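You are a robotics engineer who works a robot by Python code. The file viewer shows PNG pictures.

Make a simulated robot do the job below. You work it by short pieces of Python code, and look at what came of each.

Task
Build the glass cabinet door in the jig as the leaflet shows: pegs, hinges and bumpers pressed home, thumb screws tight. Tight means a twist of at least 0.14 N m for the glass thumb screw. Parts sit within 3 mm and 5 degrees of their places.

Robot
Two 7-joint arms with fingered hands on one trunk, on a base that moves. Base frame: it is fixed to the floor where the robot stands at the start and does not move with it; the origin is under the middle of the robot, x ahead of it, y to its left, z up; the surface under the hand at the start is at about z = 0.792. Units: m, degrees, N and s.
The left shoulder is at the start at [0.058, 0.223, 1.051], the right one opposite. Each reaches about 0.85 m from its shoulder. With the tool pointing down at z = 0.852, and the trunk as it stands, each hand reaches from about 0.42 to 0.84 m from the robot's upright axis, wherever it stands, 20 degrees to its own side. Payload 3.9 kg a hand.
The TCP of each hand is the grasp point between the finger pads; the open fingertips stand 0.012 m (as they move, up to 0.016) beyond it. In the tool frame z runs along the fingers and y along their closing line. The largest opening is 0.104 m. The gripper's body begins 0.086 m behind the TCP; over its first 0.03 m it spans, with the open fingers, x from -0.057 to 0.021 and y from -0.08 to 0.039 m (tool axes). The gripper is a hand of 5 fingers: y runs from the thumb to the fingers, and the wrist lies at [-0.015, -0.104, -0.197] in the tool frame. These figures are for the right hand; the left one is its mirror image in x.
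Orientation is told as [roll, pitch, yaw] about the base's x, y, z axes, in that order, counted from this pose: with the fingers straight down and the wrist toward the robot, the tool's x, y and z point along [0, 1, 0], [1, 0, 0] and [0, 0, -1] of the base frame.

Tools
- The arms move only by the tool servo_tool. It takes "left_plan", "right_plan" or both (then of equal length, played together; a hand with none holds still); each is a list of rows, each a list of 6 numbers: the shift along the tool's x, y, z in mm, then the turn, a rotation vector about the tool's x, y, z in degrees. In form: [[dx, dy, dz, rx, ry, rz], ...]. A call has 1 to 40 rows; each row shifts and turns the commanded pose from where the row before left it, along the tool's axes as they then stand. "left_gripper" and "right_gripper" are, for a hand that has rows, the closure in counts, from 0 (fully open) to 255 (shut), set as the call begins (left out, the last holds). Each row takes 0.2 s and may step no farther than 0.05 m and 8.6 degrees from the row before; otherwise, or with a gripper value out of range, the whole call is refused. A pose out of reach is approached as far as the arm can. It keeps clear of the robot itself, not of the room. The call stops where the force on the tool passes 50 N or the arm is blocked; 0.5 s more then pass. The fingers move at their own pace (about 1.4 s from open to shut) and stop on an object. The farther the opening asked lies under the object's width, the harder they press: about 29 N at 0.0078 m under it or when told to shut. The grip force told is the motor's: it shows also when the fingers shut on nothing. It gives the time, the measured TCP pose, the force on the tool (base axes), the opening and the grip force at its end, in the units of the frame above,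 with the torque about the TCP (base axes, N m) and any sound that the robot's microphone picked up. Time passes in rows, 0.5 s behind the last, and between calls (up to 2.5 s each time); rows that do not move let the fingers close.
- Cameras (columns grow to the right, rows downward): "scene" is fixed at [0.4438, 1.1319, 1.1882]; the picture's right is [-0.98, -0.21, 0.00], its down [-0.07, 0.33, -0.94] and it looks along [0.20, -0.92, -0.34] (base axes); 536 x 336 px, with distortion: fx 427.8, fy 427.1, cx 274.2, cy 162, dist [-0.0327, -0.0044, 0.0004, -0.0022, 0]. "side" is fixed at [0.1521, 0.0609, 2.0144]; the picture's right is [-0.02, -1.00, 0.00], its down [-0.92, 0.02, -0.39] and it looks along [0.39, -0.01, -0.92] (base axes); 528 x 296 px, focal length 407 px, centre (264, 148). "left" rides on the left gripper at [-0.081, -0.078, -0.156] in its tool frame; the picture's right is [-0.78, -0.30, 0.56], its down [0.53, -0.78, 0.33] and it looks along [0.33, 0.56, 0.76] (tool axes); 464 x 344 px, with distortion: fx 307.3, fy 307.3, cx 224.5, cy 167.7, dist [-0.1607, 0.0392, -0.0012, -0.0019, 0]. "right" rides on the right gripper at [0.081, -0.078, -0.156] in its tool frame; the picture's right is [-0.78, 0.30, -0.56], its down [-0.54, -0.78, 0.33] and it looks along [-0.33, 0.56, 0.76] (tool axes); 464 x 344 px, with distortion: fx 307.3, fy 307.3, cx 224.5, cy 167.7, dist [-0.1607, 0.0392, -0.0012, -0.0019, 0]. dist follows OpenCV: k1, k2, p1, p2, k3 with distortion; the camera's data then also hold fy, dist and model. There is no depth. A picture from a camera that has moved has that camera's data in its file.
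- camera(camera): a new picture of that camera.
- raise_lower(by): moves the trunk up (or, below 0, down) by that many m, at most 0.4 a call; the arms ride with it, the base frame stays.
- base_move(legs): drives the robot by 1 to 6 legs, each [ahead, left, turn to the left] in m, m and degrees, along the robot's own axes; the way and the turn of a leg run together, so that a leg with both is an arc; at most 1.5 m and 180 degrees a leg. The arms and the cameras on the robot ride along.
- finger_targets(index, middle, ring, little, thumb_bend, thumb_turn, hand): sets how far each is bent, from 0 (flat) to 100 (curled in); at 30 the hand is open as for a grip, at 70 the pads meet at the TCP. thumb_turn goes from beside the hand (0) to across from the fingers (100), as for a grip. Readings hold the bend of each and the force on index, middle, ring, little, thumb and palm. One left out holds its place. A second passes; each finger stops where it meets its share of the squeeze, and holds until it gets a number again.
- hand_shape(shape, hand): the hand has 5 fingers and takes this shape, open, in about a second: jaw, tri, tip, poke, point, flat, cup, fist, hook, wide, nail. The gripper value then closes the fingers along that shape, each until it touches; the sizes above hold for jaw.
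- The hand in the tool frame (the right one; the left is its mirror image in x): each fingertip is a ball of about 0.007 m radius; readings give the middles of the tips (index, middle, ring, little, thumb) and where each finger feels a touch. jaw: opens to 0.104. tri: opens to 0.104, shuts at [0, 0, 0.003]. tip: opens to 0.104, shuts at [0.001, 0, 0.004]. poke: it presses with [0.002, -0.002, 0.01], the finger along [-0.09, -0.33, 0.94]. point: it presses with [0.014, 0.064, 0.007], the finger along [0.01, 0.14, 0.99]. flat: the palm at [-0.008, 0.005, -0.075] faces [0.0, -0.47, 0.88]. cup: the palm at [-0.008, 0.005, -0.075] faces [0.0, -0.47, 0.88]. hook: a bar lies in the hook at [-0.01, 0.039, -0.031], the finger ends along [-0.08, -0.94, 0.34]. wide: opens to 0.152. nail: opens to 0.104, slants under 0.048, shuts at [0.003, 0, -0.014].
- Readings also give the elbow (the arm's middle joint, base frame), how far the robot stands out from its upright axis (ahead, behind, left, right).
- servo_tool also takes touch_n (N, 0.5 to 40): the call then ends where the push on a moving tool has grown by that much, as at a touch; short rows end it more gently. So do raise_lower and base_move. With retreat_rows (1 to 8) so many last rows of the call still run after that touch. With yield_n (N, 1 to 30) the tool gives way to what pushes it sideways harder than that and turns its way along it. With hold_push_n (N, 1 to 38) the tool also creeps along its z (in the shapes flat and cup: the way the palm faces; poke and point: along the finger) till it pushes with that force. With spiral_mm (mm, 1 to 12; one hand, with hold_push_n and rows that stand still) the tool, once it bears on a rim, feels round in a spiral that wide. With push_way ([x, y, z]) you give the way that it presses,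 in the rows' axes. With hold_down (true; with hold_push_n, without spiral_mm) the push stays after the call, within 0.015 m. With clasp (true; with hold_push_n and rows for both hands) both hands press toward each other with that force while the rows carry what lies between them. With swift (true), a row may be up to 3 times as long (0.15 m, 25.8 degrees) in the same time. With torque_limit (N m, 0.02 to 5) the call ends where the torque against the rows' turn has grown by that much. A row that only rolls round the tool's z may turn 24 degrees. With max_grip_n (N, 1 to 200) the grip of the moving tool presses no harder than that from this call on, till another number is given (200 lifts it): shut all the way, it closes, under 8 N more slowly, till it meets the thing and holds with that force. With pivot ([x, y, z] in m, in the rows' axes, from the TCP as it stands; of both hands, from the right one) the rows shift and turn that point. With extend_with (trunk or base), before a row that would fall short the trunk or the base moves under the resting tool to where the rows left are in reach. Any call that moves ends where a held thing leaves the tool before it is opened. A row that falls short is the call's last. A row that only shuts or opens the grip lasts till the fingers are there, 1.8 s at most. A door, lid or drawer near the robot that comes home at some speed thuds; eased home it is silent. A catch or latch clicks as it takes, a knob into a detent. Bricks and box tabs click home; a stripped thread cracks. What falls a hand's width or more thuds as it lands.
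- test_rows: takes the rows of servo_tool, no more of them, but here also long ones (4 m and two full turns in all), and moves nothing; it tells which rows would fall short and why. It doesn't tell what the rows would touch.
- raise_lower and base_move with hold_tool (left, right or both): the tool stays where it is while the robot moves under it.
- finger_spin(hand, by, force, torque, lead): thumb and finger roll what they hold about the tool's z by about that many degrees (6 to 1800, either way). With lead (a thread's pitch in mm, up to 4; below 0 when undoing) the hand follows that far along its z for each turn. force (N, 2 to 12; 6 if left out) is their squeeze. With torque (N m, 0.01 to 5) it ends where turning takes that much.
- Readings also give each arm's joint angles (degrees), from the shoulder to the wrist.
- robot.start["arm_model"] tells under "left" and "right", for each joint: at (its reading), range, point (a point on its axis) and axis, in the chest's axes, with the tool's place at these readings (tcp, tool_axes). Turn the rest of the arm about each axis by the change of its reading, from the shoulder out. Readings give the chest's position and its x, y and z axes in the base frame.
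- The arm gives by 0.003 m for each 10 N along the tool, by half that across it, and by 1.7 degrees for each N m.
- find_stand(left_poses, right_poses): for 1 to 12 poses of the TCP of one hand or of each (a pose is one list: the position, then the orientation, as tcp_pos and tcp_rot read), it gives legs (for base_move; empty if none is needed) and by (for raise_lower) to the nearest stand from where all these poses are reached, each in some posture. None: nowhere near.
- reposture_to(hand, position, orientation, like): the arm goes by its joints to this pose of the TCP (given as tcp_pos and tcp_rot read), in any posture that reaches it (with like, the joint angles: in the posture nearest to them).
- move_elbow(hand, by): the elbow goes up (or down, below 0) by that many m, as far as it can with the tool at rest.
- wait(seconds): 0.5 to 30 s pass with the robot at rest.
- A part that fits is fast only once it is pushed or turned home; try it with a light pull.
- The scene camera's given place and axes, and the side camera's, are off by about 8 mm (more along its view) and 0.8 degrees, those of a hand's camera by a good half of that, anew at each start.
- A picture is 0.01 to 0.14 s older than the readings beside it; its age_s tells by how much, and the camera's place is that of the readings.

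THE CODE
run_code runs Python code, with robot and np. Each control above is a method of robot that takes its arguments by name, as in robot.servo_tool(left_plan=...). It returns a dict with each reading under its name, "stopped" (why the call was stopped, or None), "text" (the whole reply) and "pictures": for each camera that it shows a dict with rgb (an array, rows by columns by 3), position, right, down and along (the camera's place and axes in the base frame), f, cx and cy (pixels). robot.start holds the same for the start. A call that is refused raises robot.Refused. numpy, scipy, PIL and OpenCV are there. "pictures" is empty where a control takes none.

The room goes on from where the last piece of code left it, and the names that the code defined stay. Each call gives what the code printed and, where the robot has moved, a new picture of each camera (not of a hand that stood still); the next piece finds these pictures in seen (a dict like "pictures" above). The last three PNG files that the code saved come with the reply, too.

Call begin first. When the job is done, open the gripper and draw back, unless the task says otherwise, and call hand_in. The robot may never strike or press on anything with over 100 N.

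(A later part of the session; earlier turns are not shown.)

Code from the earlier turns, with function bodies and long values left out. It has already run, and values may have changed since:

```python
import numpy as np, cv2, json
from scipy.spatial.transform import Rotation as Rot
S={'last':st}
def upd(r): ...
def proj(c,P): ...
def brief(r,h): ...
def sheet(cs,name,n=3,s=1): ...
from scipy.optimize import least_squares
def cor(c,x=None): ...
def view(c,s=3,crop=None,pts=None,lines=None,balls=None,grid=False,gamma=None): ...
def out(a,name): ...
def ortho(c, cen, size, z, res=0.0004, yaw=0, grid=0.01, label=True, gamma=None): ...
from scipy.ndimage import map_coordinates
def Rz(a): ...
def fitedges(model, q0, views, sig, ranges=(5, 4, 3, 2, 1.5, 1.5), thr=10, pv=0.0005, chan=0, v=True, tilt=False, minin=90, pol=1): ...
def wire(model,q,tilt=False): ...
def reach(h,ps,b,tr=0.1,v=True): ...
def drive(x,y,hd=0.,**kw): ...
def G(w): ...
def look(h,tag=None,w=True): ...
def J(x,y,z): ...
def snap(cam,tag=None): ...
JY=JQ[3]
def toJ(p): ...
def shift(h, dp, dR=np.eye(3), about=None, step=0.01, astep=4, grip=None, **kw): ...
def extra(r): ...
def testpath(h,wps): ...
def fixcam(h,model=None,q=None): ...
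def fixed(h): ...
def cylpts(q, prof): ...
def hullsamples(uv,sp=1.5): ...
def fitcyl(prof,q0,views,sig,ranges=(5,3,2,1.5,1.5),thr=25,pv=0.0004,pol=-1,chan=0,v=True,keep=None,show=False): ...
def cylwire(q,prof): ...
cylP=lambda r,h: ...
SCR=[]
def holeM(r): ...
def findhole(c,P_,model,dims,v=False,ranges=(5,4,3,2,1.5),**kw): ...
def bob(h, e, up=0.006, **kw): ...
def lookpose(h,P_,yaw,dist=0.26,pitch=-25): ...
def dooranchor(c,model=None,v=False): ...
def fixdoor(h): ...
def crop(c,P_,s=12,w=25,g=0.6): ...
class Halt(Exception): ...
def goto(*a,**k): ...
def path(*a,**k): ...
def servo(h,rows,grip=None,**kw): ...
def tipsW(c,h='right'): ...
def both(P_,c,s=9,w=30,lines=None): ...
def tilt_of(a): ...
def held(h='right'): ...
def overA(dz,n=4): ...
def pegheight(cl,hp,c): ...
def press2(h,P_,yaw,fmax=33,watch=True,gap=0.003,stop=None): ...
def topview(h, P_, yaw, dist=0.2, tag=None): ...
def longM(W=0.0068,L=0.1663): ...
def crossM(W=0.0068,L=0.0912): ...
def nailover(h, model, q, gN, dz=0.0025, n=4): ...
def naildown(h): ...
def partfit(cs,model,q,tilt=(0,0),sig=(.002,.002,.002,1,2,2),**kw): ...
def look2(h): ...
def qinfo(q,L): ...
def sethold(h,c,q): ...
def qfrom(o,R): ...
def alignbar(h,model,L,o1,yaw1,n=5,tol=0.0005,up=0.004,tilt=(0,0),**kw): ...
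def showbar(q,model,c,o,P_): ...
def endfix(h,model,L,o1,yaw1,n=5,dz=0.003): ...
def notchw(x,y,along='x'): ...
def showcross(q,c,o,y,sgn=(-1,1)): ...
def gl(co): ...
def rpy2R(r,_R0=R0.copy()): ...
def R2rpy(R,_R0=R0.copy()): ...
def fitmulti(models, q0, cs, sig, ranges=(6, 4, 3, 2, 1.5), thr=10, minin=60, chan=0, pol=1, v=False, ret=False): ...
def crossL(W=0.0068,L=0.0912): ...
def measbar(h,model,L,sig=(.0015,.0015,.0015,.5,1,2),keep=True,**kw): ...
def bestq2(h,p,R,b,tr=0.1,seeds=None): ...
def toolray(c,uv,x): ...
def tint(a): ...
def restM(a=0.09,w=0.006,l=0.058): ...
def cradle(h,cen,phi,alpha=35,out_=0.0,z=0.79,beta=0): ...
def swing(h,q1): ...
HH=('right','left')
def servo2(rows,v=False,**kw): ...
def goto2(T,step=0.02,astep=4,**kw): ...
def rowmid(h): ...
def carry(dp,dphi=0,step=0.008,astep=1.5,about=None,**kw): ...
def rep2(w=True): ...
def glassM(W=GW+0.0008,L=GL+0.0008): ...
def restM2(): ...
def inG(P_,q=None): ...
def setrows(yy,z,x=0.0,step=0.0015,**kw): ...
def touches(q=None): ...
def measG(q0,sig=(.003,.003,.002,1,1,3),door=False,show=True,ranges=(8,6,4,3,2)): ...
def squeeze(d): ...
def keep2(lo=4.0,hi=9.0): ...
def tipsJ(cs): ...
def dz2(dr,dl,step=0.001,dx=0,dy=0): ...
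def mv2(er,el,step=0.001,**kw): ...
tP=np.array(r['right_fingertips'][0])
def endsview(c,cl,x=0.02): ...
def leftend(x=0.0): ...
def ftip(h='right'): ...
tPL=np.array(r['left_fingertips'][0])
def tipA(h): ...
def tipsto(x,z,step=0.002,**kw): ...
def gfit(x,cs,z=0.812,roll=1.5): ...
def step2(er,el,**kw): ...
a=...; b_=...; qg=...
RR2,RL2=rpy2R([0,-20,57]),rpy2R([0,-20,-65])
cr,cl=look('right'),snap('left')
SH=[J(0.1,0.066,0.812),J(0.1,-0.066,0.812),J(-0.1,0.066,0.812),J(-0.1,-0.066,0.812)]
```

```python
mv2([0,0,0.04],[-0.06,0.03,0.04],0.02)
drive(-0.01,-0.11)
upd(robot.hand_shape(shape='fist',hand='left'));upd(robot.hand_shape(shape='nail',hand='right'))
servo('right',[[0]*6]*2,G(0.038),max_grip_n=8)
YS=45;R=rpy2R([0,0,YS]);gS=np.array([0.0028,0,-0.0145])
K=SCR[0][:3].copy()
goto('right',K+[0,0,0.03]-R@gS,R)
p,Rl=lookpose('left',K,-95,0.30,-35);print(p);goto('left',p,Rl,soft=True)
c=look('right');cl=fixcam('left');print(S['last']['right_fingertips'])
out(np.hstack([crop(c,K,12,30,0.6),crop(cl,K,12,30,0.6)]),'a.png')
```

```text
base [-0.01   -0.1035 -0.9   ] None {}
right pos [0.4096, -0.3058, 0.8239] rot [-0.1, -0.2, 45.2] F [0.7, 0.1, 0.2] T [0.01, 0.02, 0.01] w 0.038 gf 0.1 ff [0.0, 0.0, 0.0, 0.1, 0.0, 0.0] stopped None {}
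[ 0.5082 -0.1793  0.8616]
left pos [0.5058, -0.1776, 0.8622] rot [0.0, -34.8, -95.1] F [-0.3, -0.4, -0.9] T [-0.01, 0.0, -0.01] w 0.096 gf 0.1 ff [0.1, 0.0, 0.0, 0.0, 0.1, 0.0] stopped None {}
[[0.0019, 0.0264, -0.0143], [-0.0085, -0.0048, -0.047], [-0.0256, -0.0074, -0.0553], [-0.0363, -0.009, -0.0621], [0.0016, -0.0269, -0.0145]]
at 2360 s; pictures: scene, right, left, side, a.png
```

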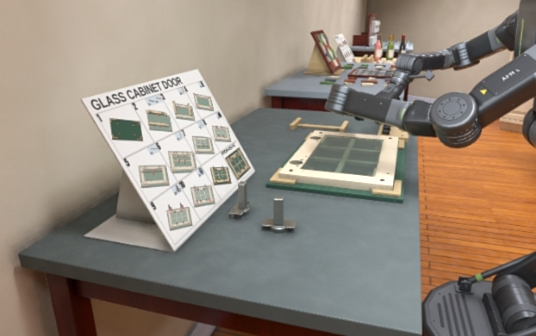

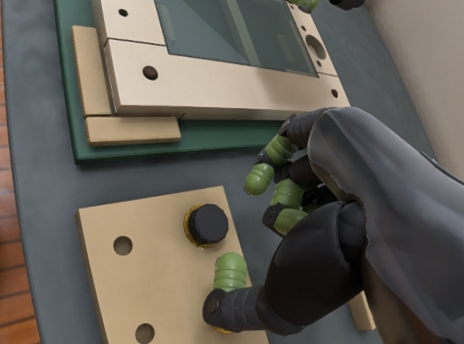

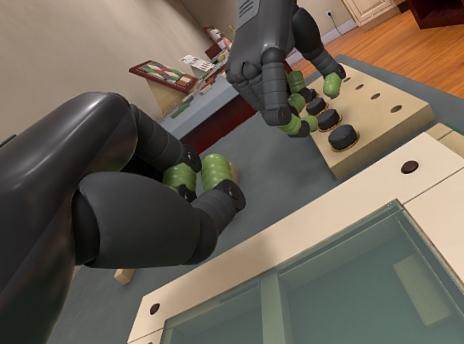

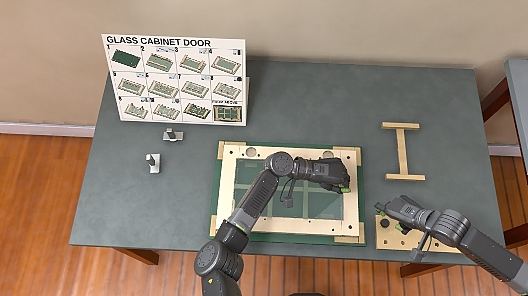

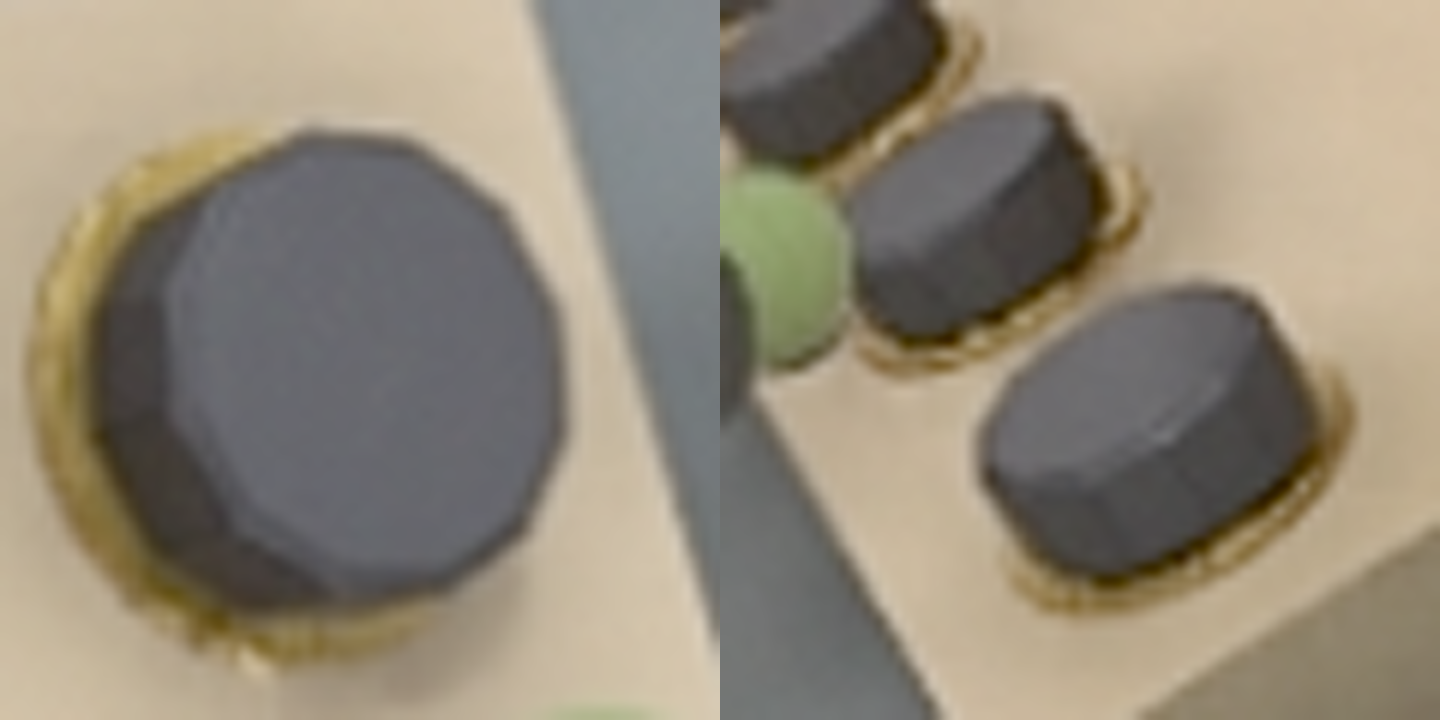

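```python
KD=(0.0126,0.0100)
def knobfit(cs,top,sig=(.002,.002,0,0,0),tilt=(0,0),**kw):
    return fitcyl(cylP,np.r_[top,tilt,KD],[c['id'] for c in cs],list(sig)+[0,0],**dict(dict(pv=1e-6,chan=0,thr=30,v=False,ranges=(5,3,2,1.5,1.5)),**kw))
def overknob(K,dz,n=5,tol=0.0008,h='right'):
    for i in range(n+1):
        c=look(h);q=knobfit([c],K);K=q[:3];e=K+[0,0,dz]-(c['tp']+c['tR']@gS);print('  off',(c['tR'].T@e*1000).round(1))
        if (np.abs(e[:2]).max()<tol+0.0001*i and abs(e[2])<0.0015) or i==n: return c,K
        r=bob(h,e*(1 if i==0 else 0.7),up=0.004,**({'touch_n':2} if i==0 else {}))
        if r['stopped']: raise Halt(r['stopped'])
q=fitcyl(cylP,np.r_[K,0,0,KD],[c['id'],cl['id']],[.002,.002,.002,0,0,.001,.002],chan=0,thr=30)
c,K=overknob(K,0.002)
naildown('right')
c=look('right');q=knobfit([c],K);print('knob top in tool',(c['tR'].T@(q[:3]-c['tp'])*1000).round(1))
out(both(K,c,12,30,lines=cylwire(q,cylP)),'a.png')
```

```text
cyl [ 0.4083 -0.3007  0.8061  0.      0.      0.0125  0.01  ] [80, 54]
  off [ 2.   3.5 29. ]
  off [-0.3 -1.6  0.1]
  off [-0.5 -1.8  0.1]
  off [-0.6  0.2  0.4]
  down [0.4093, -0.3016, 0.7891] [0.63, -0.3, 2.01] [2.2, 0.1, 0.1, 0.0, 0.1, 0.0] [[0.0043, 0.0228, -0.0075], None, None, None, None]
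knob top in tool [  3.1  -1.7 -17.8]
at 2377 s; pictures: scene, right, side, a.png
```

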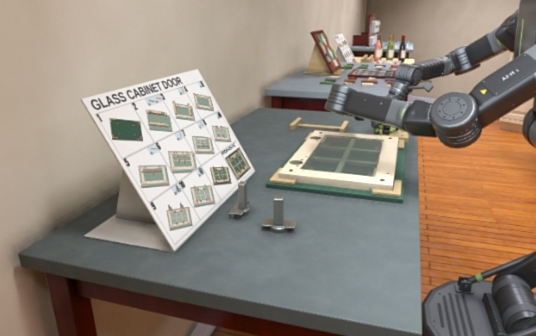

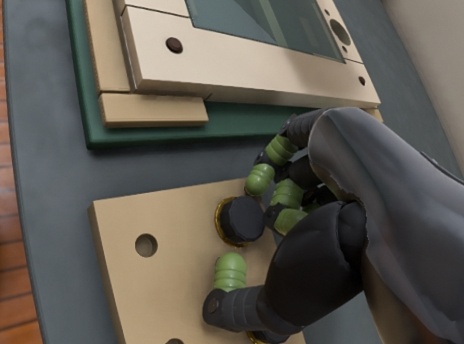

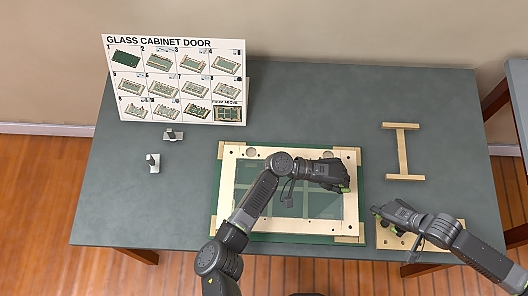

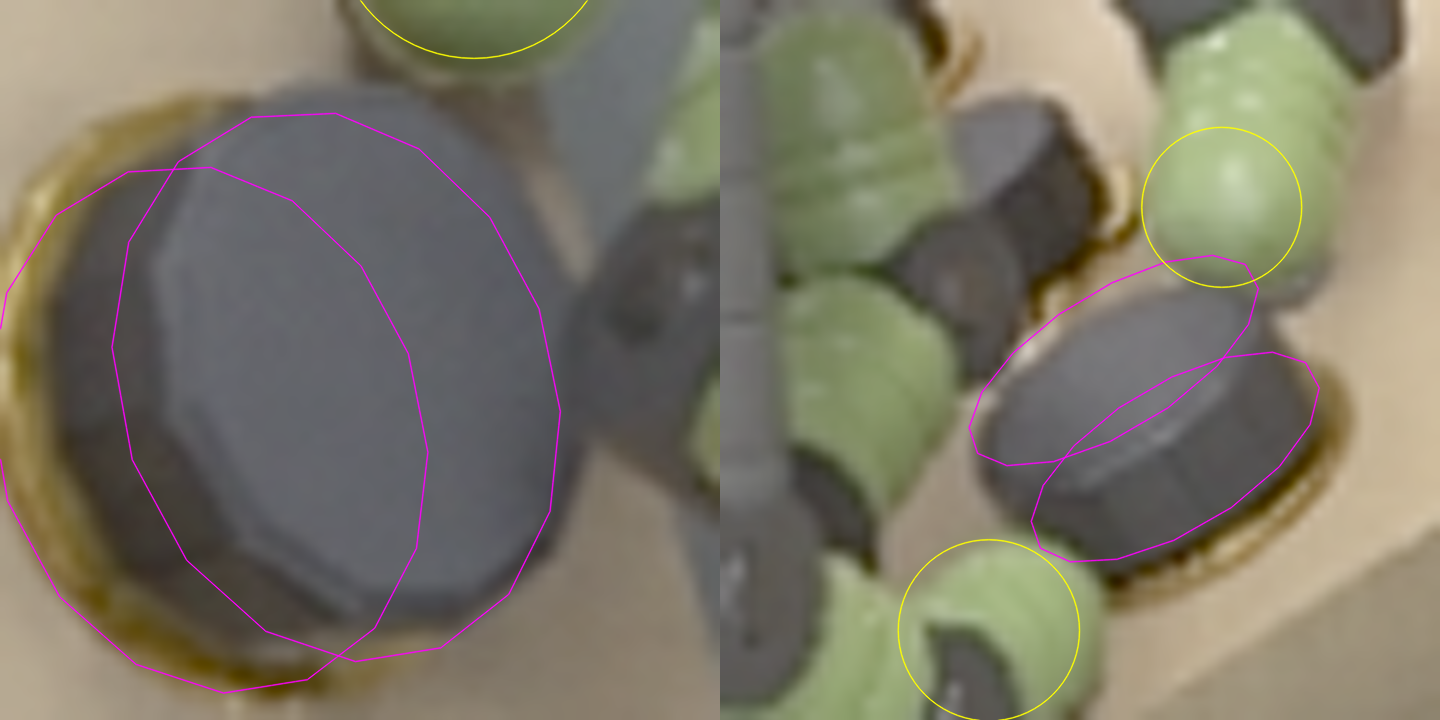

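```python
def warm(a): return (a[...,0]+a[...,1]-2*a[...,2])/(a.sum(-1)/3+60)*150
def knobfit(cs,top,sig=(.002,.002,0,0,0),tilt=(0,0),**kw):
    return fitcyl(cylP,np.r_[top,tilt,KD],[c['id'] for c in cs],list(sig)+[0,0],**dict(dict(pv=1e-6,chan=warm,thr=12,v=False,ranges=(5,3,2,1.5,1.5)),**kw))
cl=fixed('left')
q=knobfit([c],K,v=True);print('knob top in tool',(c['tR'].T@(q[:3]-c['tp'])*1000).round(1))
q2=knobfit([c,cl],K,sig=(.002,.002,.002,0,0),v=True,pv=0.0004);print('knob top in tool',(c['tR'].T@(q2[:3]-c['tp'])*1000).round(1))
c_=dict(cor(c));c_['rgb']=np.repeat(np.clip(warm(np.asarray(c['rgb']).astype(float))*1.5+60,0,255).astype(np.uint8)[...,None],3,2)
uv=proj(cor(c),K).astype(int)
out(np.hstack([view(x,10,(uv[0]-36,uv[1]-36,uv[0]+36,uv[1]+36),lines=cylwire(q,cylP),gamma=0.6) for x in(cor(c),c_)]),'a.png')
```

```text
cyl [ 0.4094 -0.3006  0.8071  0.      0.      0.0126  0.01  ] [87]
knob top in tool [  1.3   0.9 -17.8]
cyl [ 0.4091 -0.3005  0.8068  0.      0.      0.0126  0.01  ] [87, 40]
knob top in tool [  1.6   0.8 -17.5]
at 2377 s; pictures: a.png
```

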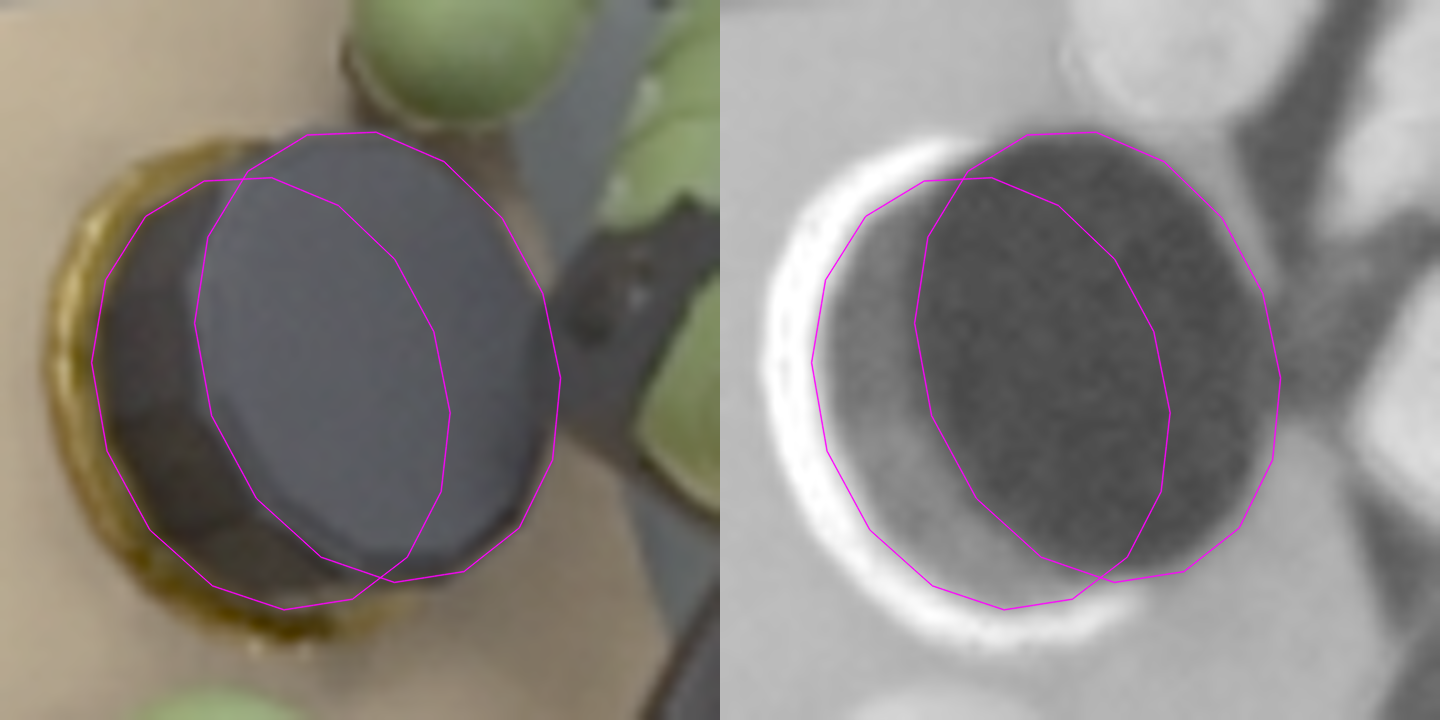

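```python
K=q[:3]
shift('right',[0,0,0.0005],step=0.0005)
r=servo('right',[[0]*6],255,max_grip_n=8);r=upd(robot.wait(seconds=0.8));brief(r,'right');print(r['right_fingertips'][0],r['right_fingertips'][4],r['right_touch'])
for k in range(3):
    r=shift('right',[0,0,0.009],step=0.002);brief(r,'right')
c=look('right');cl=fixed('left');P_=c['tp']+c['tR']@np.array([0.002,0,-0.0175])
q=knobfit([c,cl],P_,sig=(.002,.002,.002,5,5),v=True,pv=0.0004);print('knob top in tool',(c['tR'].T@(q[:3]-c['tp'])*1000).round(1))
out(np.hstack([both(P_-[0,0,0.008],c,9,36,lines=cylwire(q,cylP)),crop(cl,P_-[0,0,0.008],9,36)]),'a.png')
```

```text
right pos [0.41, -0.3016, 0.7894] rot [0.1, -0.2, 45.2] F [1.1, 0.1, 1.8] T [-0.02, -0.01, 0.01] w 0.0222 gf 7.8 ff [8.5, 0.0, 0.0, 0.1, 7.5, 0.0] stopped None {}
[0.0028, 0.019, -0.0127] [0.0018, -0.0216, -0.0144] [[-0.0011, 0.0141, -0.0071], None, None, None, [0.0001, -0.0146, -0.0058]]
right pos [0.4091, -0.3011, 0.7977] rot [0.1, -0.3, 45.2] F [2.9, 1.1, -2.0] T [-0.01, -0.03, -0.02] w 0.0213 gf 7.3 ff [7.9, 0.0, 0.1, 0.1, 5.1, 0.0] stopped None {}
right pos [0.4101, -0.3018, 0.8085] rot [0.1, -0.3, 45.2] F [-0.1, 0.1, -0.6] T [0.04, 0.04, -0.01] w 0.0213 gf 8.0 ff [6.9, 0.0, 0.0, 0.0, 7.2, 0.1] stopped None {}
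right pos [0.411, -0.3027, 0.8159] rot [0.1, -0.3, 45.2] F [0.1, -0.8, -0.2] T [-0.01, -0.02, -0.01] w 0.0211 gf 8.4 ff [7.0, 0.0, 0.0, 0.0, 7.6, 0.1] stopped None {}
cyl [ 0.4075 -0.302   0.8325  1.462   0.5036  0.0126  0.01  ] [48, 36]
knob top in tool [  2.9  -1.7 -16.6]
at 2385 s; pictures: scene, right, side, a.png
```

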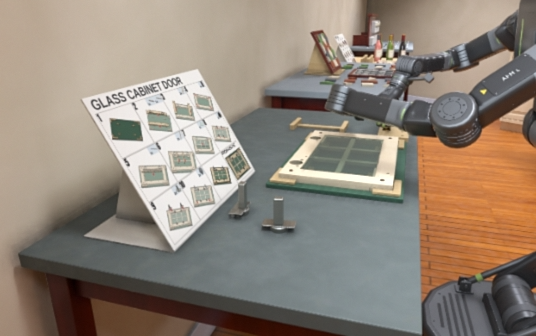

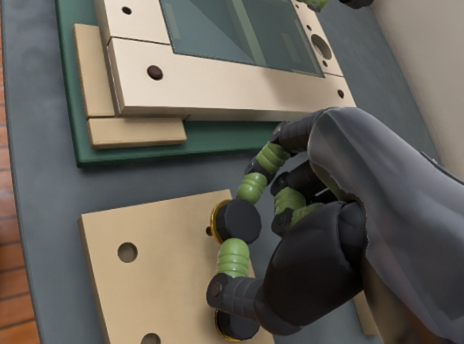

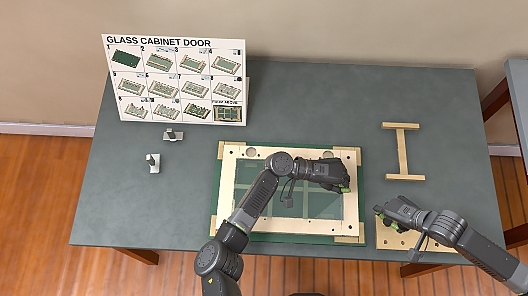

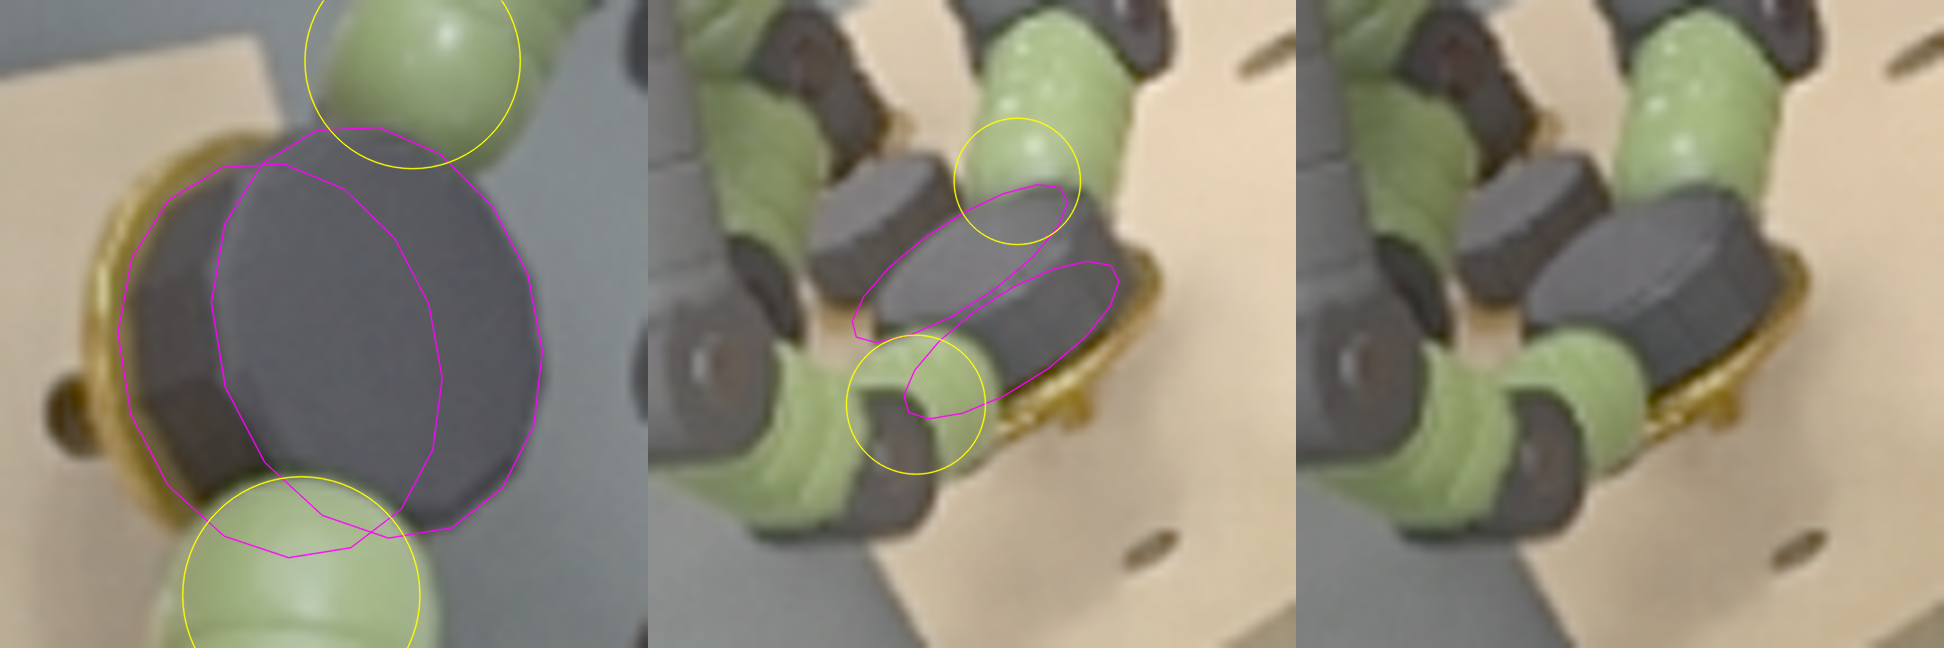

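```python
topT=c['tR'].T@(q[:3]-c['tp']);H=SH[3]
shift('right',[0,0,0.02],step=0.005)
for yaw in(-55,-65,-75):
    p,Rl=lookpose('left',H+[0,0,0.005],yaw,0.27,-38)
    tx=testpath('left',[(p+[0,0,0.02],Rl),(p,Rl)]);print(yaw,p.round(3),tx[:80])
    if 'fall short' not in tx: break
path('left',[(p+[0,0,0.02],Rl),(p,Rl)])
cl=fixdoor('left');hl=findhole(cl,H,holeM,[0.003],v=True)
R=rpy2R([0,0,YS]);path('right',[(H+[0,0,0.04]-R@topT,R)],step=0.012)
c=look('right');print(dooranchor(c)*1000);hr=findhole(c,H,holeM,[0.003],v=True)
cl=fixed('left');dooranchor(cl)
out(np.hstack([crop(c,H+[0,0,0.015],9,40),crop(cl,H+[0,0,0.015],9,40)]),'a.png');print(S['last']['left_elbow'])
```

```text
-55 [0.425 0.06  0.853] every row is in reach
left fingertips at the last pose, as now bent (base frame)
left pos [0.426, 0.0585, 0.853] rot [-0.2, -38.1, -54.7] F [-0.1, 0.2, -0.4] T [-0.01, 0.0, -0.03] w 0.096 gf 0.2 ff [0.0, 0.0, 0.0, 0.0, 0.0, 0.0] stopped None {}
fit [ 0.4143 -0.0758  0.812  -4.021   0.003 ] n [16] med 0.11 offs [0.]
right pos [0.4186, -0.0782, 0.8331] rot [-0.2, 0.1, 44.8] F [-0.2, 1.1, -0.5] T [0.03, 0.01, -0.04] w 0.0217 gf 8.4 ff [7.9, 0.1, 0.1, 0.0, 9.2, 0.0] stopped None {}
[-2.4206  0.487  -0.1802]
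fit [ 0.4142 -0.0762  0.812  -4.021   0.003 ] n [16] med 0.34 offs [0.]
[0.0656, 0.3896, 0.9774]
at 2396 s; pictures: scene, right, left, side, a.png
```

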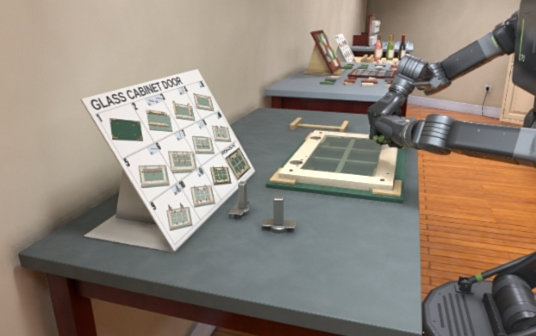

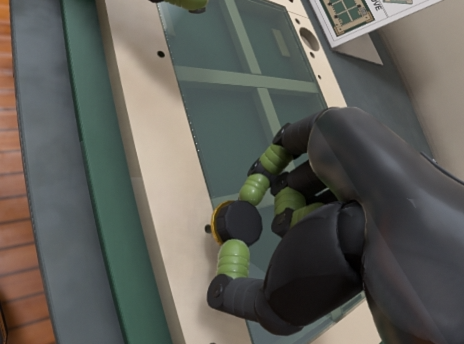

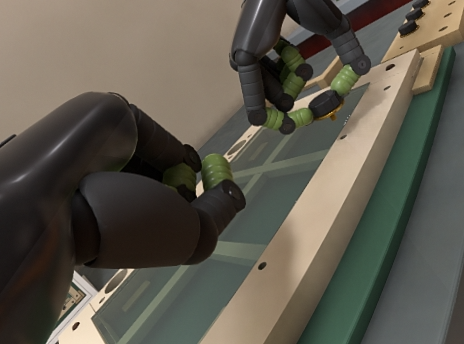

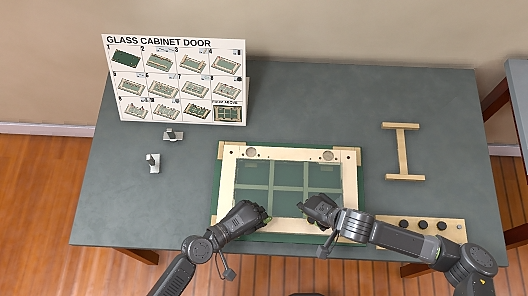

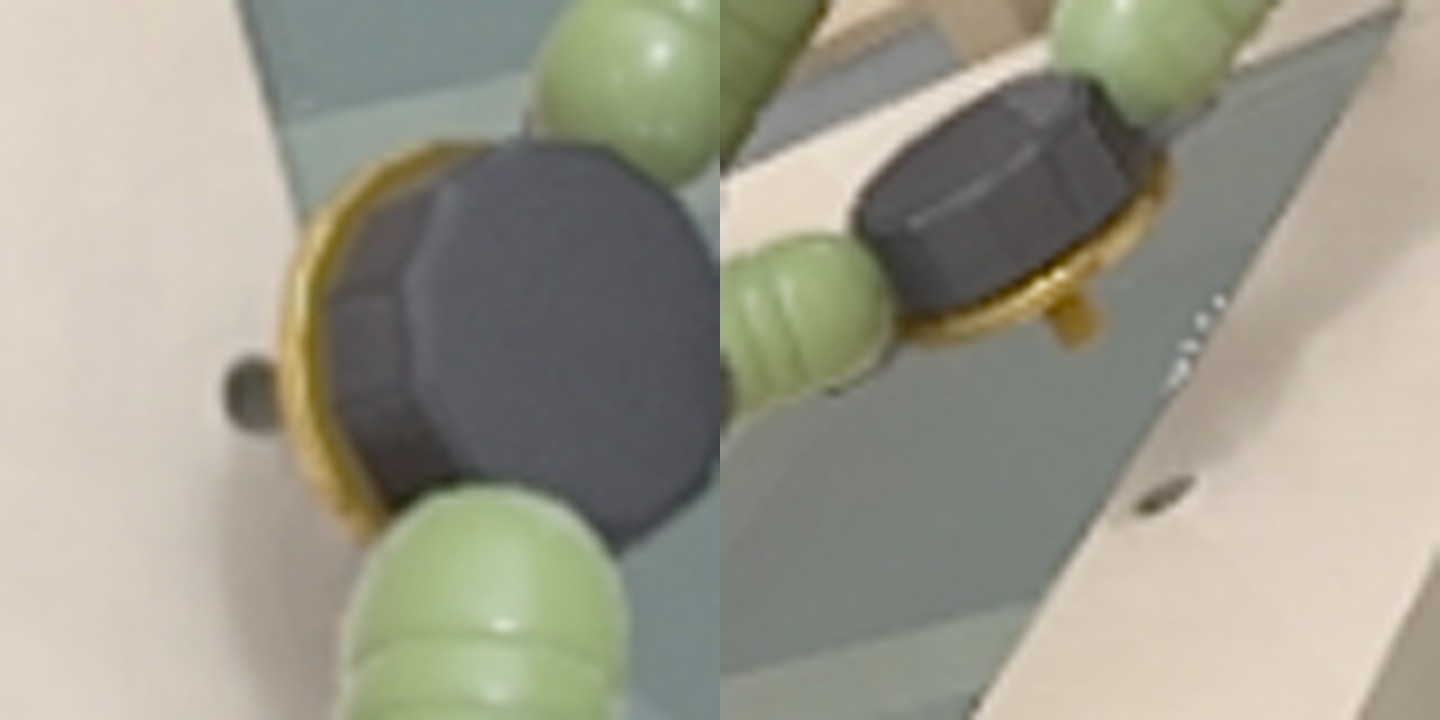

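```python
def brass(a): return (a[...,0]-a[...,2])/(a.sum(-1)+60)*400
def lum(a): return 255*(a[...,1]/255.)**0.6
def inhull(uv,u,m=0.7):
    H_=cv2.convexHull(uv.astype(np.float32));return np.array([cv2.pointPolygonTest(H_,(float(x),float(y)),True)>-m for x,y in u])
def screwP(rk=0.0124,hk=0.0100,rw=0.0145,hw=0.0012,rs=0.0024,ls=0.009):
    return [[(0,rk-0.0007),(-0.0008,rk),(-hk,rk)],[(-hk,rw),(-hk-hw,rw)],[(-hk-hw,rs),(-hk-hw-ls,rs)]]
def fitpieces(prof,rules,q0,cs,sig,ranges=(4,3,2,1.5,1.5),balls=(),v=False,floor=None):
    # rules: (piece, channel, polarity, threshold, pieces it must lie outside of, pieces it must lie inside of)
    q0=np.array(q0,float);sig=np.array(sig,float);fr=np.where(sig>0)[0];q=q0.copy();cs=[cor(c) for c in cs]
    Gs=[{f:f(np.asarray(c['rgb']).astype(float)) for f in set(r_[1] for r_ in rules)} for c in cs]
    W=lambda q:[cylpts(q,p_) for p_ in prof(*q[5:])]
    for rg_ in ranges:
        ob=[];Wq=W(q)
        for i,c in enumerate(cs):
            UV=[proj(c,w) for w in Wq]
            for k,f_,pol,thr,outs,ins in rules:
                uv=UV[k];hs=hullsamples(uv);a=hs[:,0].astype(int);b=hs[:,1].astype(int);t=hs[:,2:3];n=hs[:,3:];u=uv[a]*(1-t)+uv[b]*t
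                s=np.arange(-rg_-2,rg_+2.01,0.25)
                pr=map_coordinates(Gs[i][f_],[u[:,1,None]+s*n[:,1,None],u[:,0,None]+s*n[:,0,None]],order=1,mode='nearest')
                g=(pr[:,:-6]-pr[:,6:])*pol;sc=s[3:-3];kk=np.argmax(np.where(np.abs(sc)<=rg_,g*(1-0.3*(sc/rg_)**2),-1e9),1);gm=g[np.arange(len(kk)),kk]
                ok=(gm>thr)&(np.abs(sc[kk])<rg_-0.1)
                for o_ in outs: ok&=~inhull(UV[o_],u)
                for o_ in ins: ok&=inhull(UV[o_],u,-0.7)
                if floor is not None: ok&=(Wq[k][a][:,2]*(1-t[:,0])+Wq[k][b][:,2]*t[:,0])>floor
                for bp,br in balls: ok&=np.linalg.norm(u-proj(c,bp),axis=1)>c['f']*br/np.linalg.norm(bp-c['position'])
                wt=np.clip(g-0.5*gm[:,None],0,None)*(np.abs(sc-sc[kk][:,None])<1.3);d=(wt*sc).sum(1)/(wt.sum(1)+1e-9)
                ob.append((i,k,a[ok],b[ok],t[ok],(u+d[:,None]*n)[ok],n[ok]))
        def f(x):
            qq=q0.copy();qq[fr]=q0[fr]+x*sig[fr];Wq=W(qq);e=[np.zeros(0)]
            for i,k,a,b,t,u,n in ob:
                if len(a): uv=proj(cs[i],Wq[k]);e.append(((uv[a]*(1-t)+uv[b]*t-u)*n).sum(1))
            e=np.concatenate(e)/0.5;return np.r_[np.sign(e)*np.sqrt(np.log1p(e*e)),x*2]
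        x=least_squares(f,(q-q0)[fr]/sig[fr],max_nfev=15).x;q=q0.copy();q[fr]=q0[fr]+x*sig[fr]
    if v: print('fit',q.round(5),[len(o[2]) for o in ob],'med',np.median(np.abs(f(x)[:-len(x)])*.5).round(2))
    return q
SRULES=[(0,lum,-1,20,[1],[]),(0,brass,-1,25,[],[1]),(1,brass,1,25,[0],[]),(2,brass,1,25,[1],[])]
def piecewire(q,prof):
    L=[]
    for p_ in prof(*q[5:]): L+=[np.vstack([w[::2],w[:1]]) for w in cylpts(q,p_).reshape(-1,48,3)[[0,-1]]]
    return L
SDIM=[0.0124,0.0100,0.0145,0.0012,0.0024,0.009]
P_=c['tp']+c['tR']@topT;B=[(t_,0.0095) for t_ in tipsW(c)]
q=fitpieces(screwP,SRULES,np.r_[P_,0,0,SDIM],[c,cl],[.002,.002,.002,4,4,.0005,.001,.001,.0005,.0005,.003],balls=B,v=True,ranges=(6,4,3,2,1.5,1.5))
def showp(q,prof,cs,P_,s=10,w=34,extra_=[]):
    ims=[]
    for x in cs:
        uv=proj(cor(x),P_).astype(int);x0=int(np.clip(uv[0]-w,0,464-2*w));y0=int(np.clip(uv[1]-w,0,344-2*w));ims.append(view(cor(x),s,(x0,y0,x0+2*w,y0+2*w),gamma=0.7,lines=piecewire(q,prof)+extra_))
    return np.hstack(ims)
out(showp(q,screwP,[c,cl],q[:3]-[0,0,0.014],extra_=wire(holeM,np.r_[hl[:3],0,0.003])),'a.png');print(c['tR'].T@(q[:3]-c['tp'])*1000)
print(fitedges(holeM,np.r_[hl[:3],JY,0.003],[cl['id'],c['id']],[.002,.002,0,0,.001],pv=1e-6,ranges=(2,1.5)))
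```

```text
fit [ 0.4131 -0.0791  0.8505  1.0444 -1.638   0.0126  0.0098  0.0144  0.0022  0.0021  0.0091] [30, 33, 39, 0, 19, 22, 24, 10] med 0.16
[  2.1955  -2.1571 -17.2097]
fit [ 0.4141 -0.0762  0.812  -4.021   0.0028] n [16, 16] med 0.09 offs [0. 0.]
[ 0.4141 -0.0762  0.812  -4.021   0.0028]
at 2396 s; pictures: a.png
```

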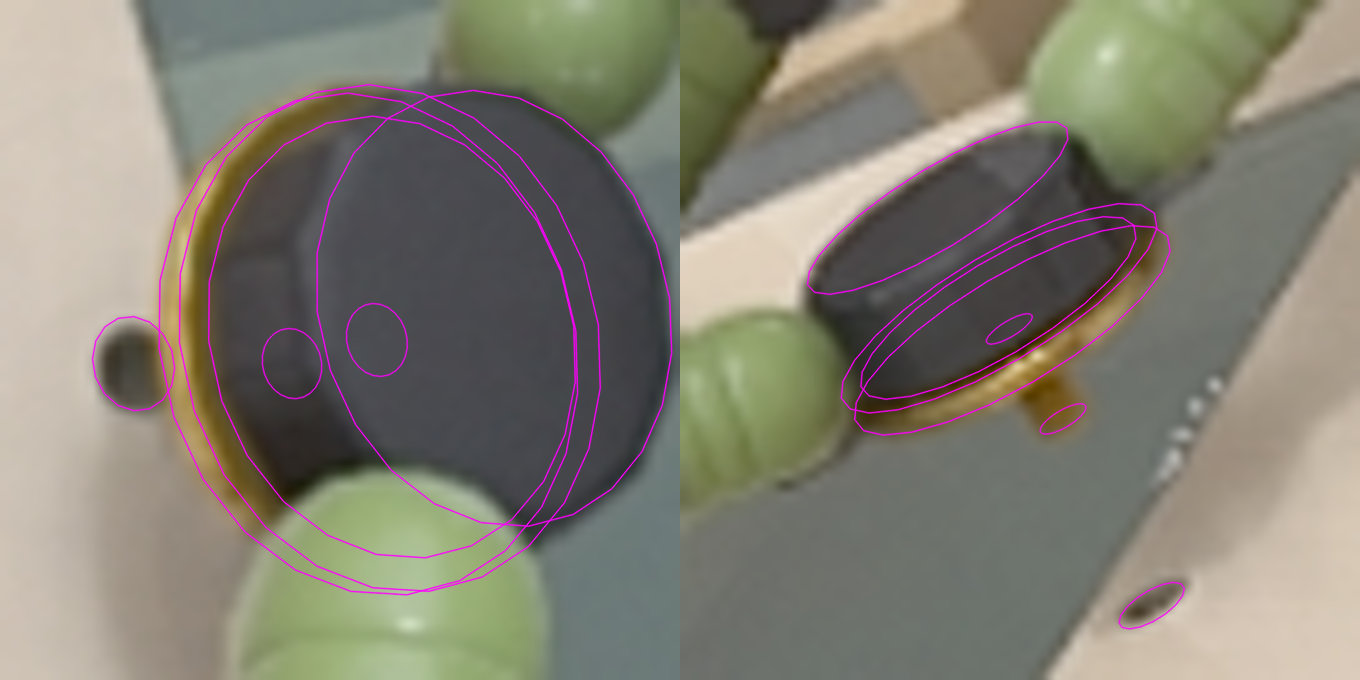

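```python
SDIM=[0.0126,0.0098,0.0144,0.0022,0.0021,0.0091];SL=0.0211
ST={'topT':c['tR'].T@(q[:3]-c['tp']),'axT':c['tR'].T@Rot.from_euler('xy',q[3:5],degrees=True).apply([0,0,-1]),'hp':hr[:3].copy(),'dl':hr[:3]-hl[:3]}
def sstate(sig=(.0015,.0015,.0015,2,2),keep=True,**kw):
    c=look('right');dooranchor(c);cl=fixed('left');dooranchor(cl);cl['position']=cl['position']+ST['dl']
    top=c['tp']+c['tR']@ST['topT'];t=tilt_of(-(c['tR']@ST['axT']))
    q=fitpieces(screwP,SRULES,np.r_[top,t,SDIM],[c,cl],list(sig)+[0]*6,balls=[(t_,0.0095) for t_ in tipsW(c)],floor=0.8125,**kw)
    ax=Rot.from_euler('xy',q[3:5],degrees=True).apply([0,0,-1]);tip=q[:3]+ax*SL
    if keep: ST['topT']=c['tR'].T@(q[:3]-c['tp']);ST['axT']=c['tR'].T@ax
    print('  tip-hole',((tip-ST['hp'])*1000).round(1),'tilt',q[3:5].round(1),'in tool',(c['tR'].T@(q[:3]-c['tp'])*1000).round(1),'F',S['last']['right_mean force'])
    ST['q']=q;ST['cs']=(c,cl)
    return tip,tip,np.hstack([showp(q,screwP,[c,cl],(q[:3]+ST['hp'])/2,9,34,wire(holeM,np.r_[ST['hp'],0,0.0027])),crop(cl,(q[:3]+ST['hp'])/2,9,34,0.7)])
def insertscrew(n=8,tol=0.0005):
    hp=ST['hp']
    for i in range(n):
        tip,_,im=sstate();d=tip-hp
        if not held(): raise Halt('lost')
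        if d[2]<-0.0012: return True,im
        if np.linalg.norm(d[:2])<tol+0.00004*i and d[2]<0.0022 and S['last']['right_mean force'][2]<0.7:
            r=shift('right',[0,0,-0.004-d[2]],step=0.0009,touch_n=1.5);print('   down:',r['stopped'] and 'touch',r['right_force'],extra(r));continue
        e=hp+[0,0,0.0014]-tip;bob('right',np.r_[e[:2]*(1 if i==0 else 0.65),e[2]],up=0.004)
    return False,im
ok,im=insertscrew();print(ok);out(im,'a.png')
```

```text
tip-hole [-0.7 -2.5 17.5] tilt [ 1.1 -1.5] in tool [  2.3  -2.3 -17.4] F [-0.03, -0.58, -0.42]
  tip-hole [0.2 0.2 2.1] tilt [ 1.  -1.6] in tool [  2.5  -2.6 -17.8] F [0.3, -0.08, -0.04]
   down: touch [-0.3, 0.1, 0.2] {}
  tip-hole [0.3 0.4 1.4] tilt [ 1.1 -1.7] in tool [  2.5  -2.6 -17.8] F [0.32, 0.08, -0.19]
   down: touch [-0.4, 0.6, 0.1] {}
  tip-hole [0.1 0.3 0.9] tilt [ 1.4 -1.1] in tool [  2.6  -2.8 -18.3] F [0.16, 0.19, 0.14]
   down: None [0.5, -0.2, 0.0] {}
  tip-hole [-0.2  0.9 -3.1] tilt [ 0.7 -0.1] in tool [  2.8  -2.1 -18. ] F [0.07, -0.3, -0.4]
True
at 2404 s; pictures: scene, right, side, a.png
```

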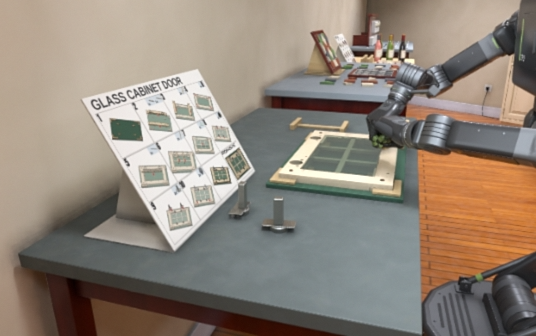

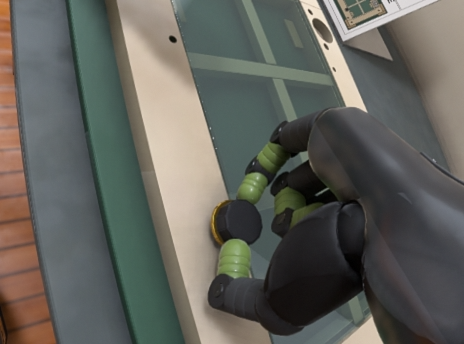

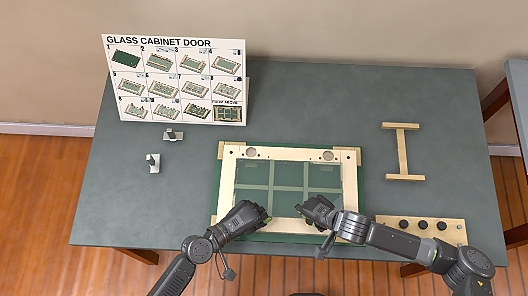

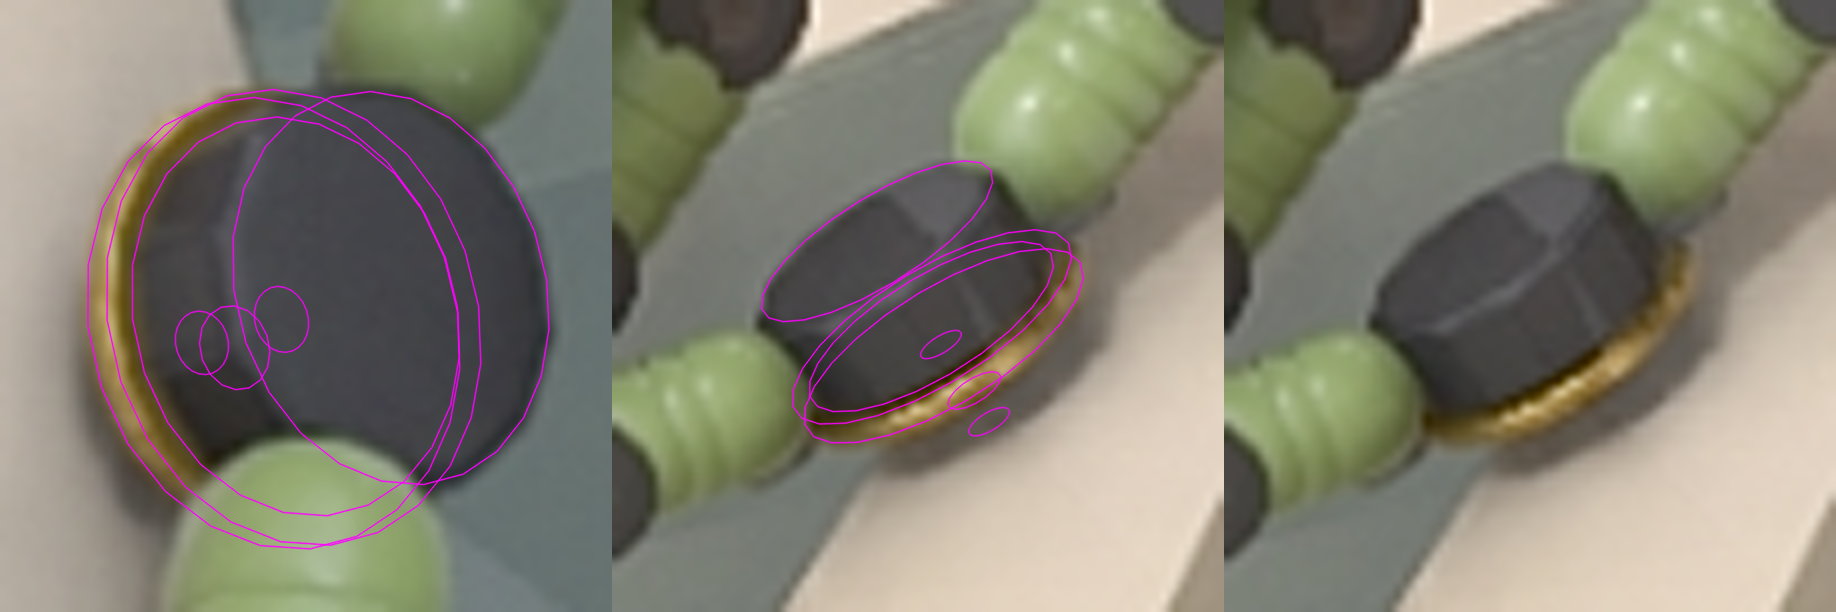

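```python
for k in range(7):
    r=shift('right',[0,0,-0.001],step=0.0005);tip,_,im=sstate()
    if extra(r): print(extra(r))
    if S['last']['right_mean force'][2]>1.5: break
out(im,'a.png');print(S['last']['right_finger forces'],S['last']['right_touch'])
```

```text
tip-hole [-0.4  0.8 -4.3] tilt [0.8 0.5] in tool [  3.   -2.4 -17.8] F [-0.99, -0.73, -0.4]
  tip-hole [-0.7  0.7 -5.2] tilt [0.7 0.4] in tool [  3.1  -2.5 -18. ] F [-1.57, -1.07, 1.73]
[8.2, 0.0, 0.0, 0.0, 10.1, 0.0] [[0.0022, 0.0131, -0.0061], None, None, None, [0.0023, -0.0133, -0.0124]]
at 2406 s; pictures: scene, side, a.png
```

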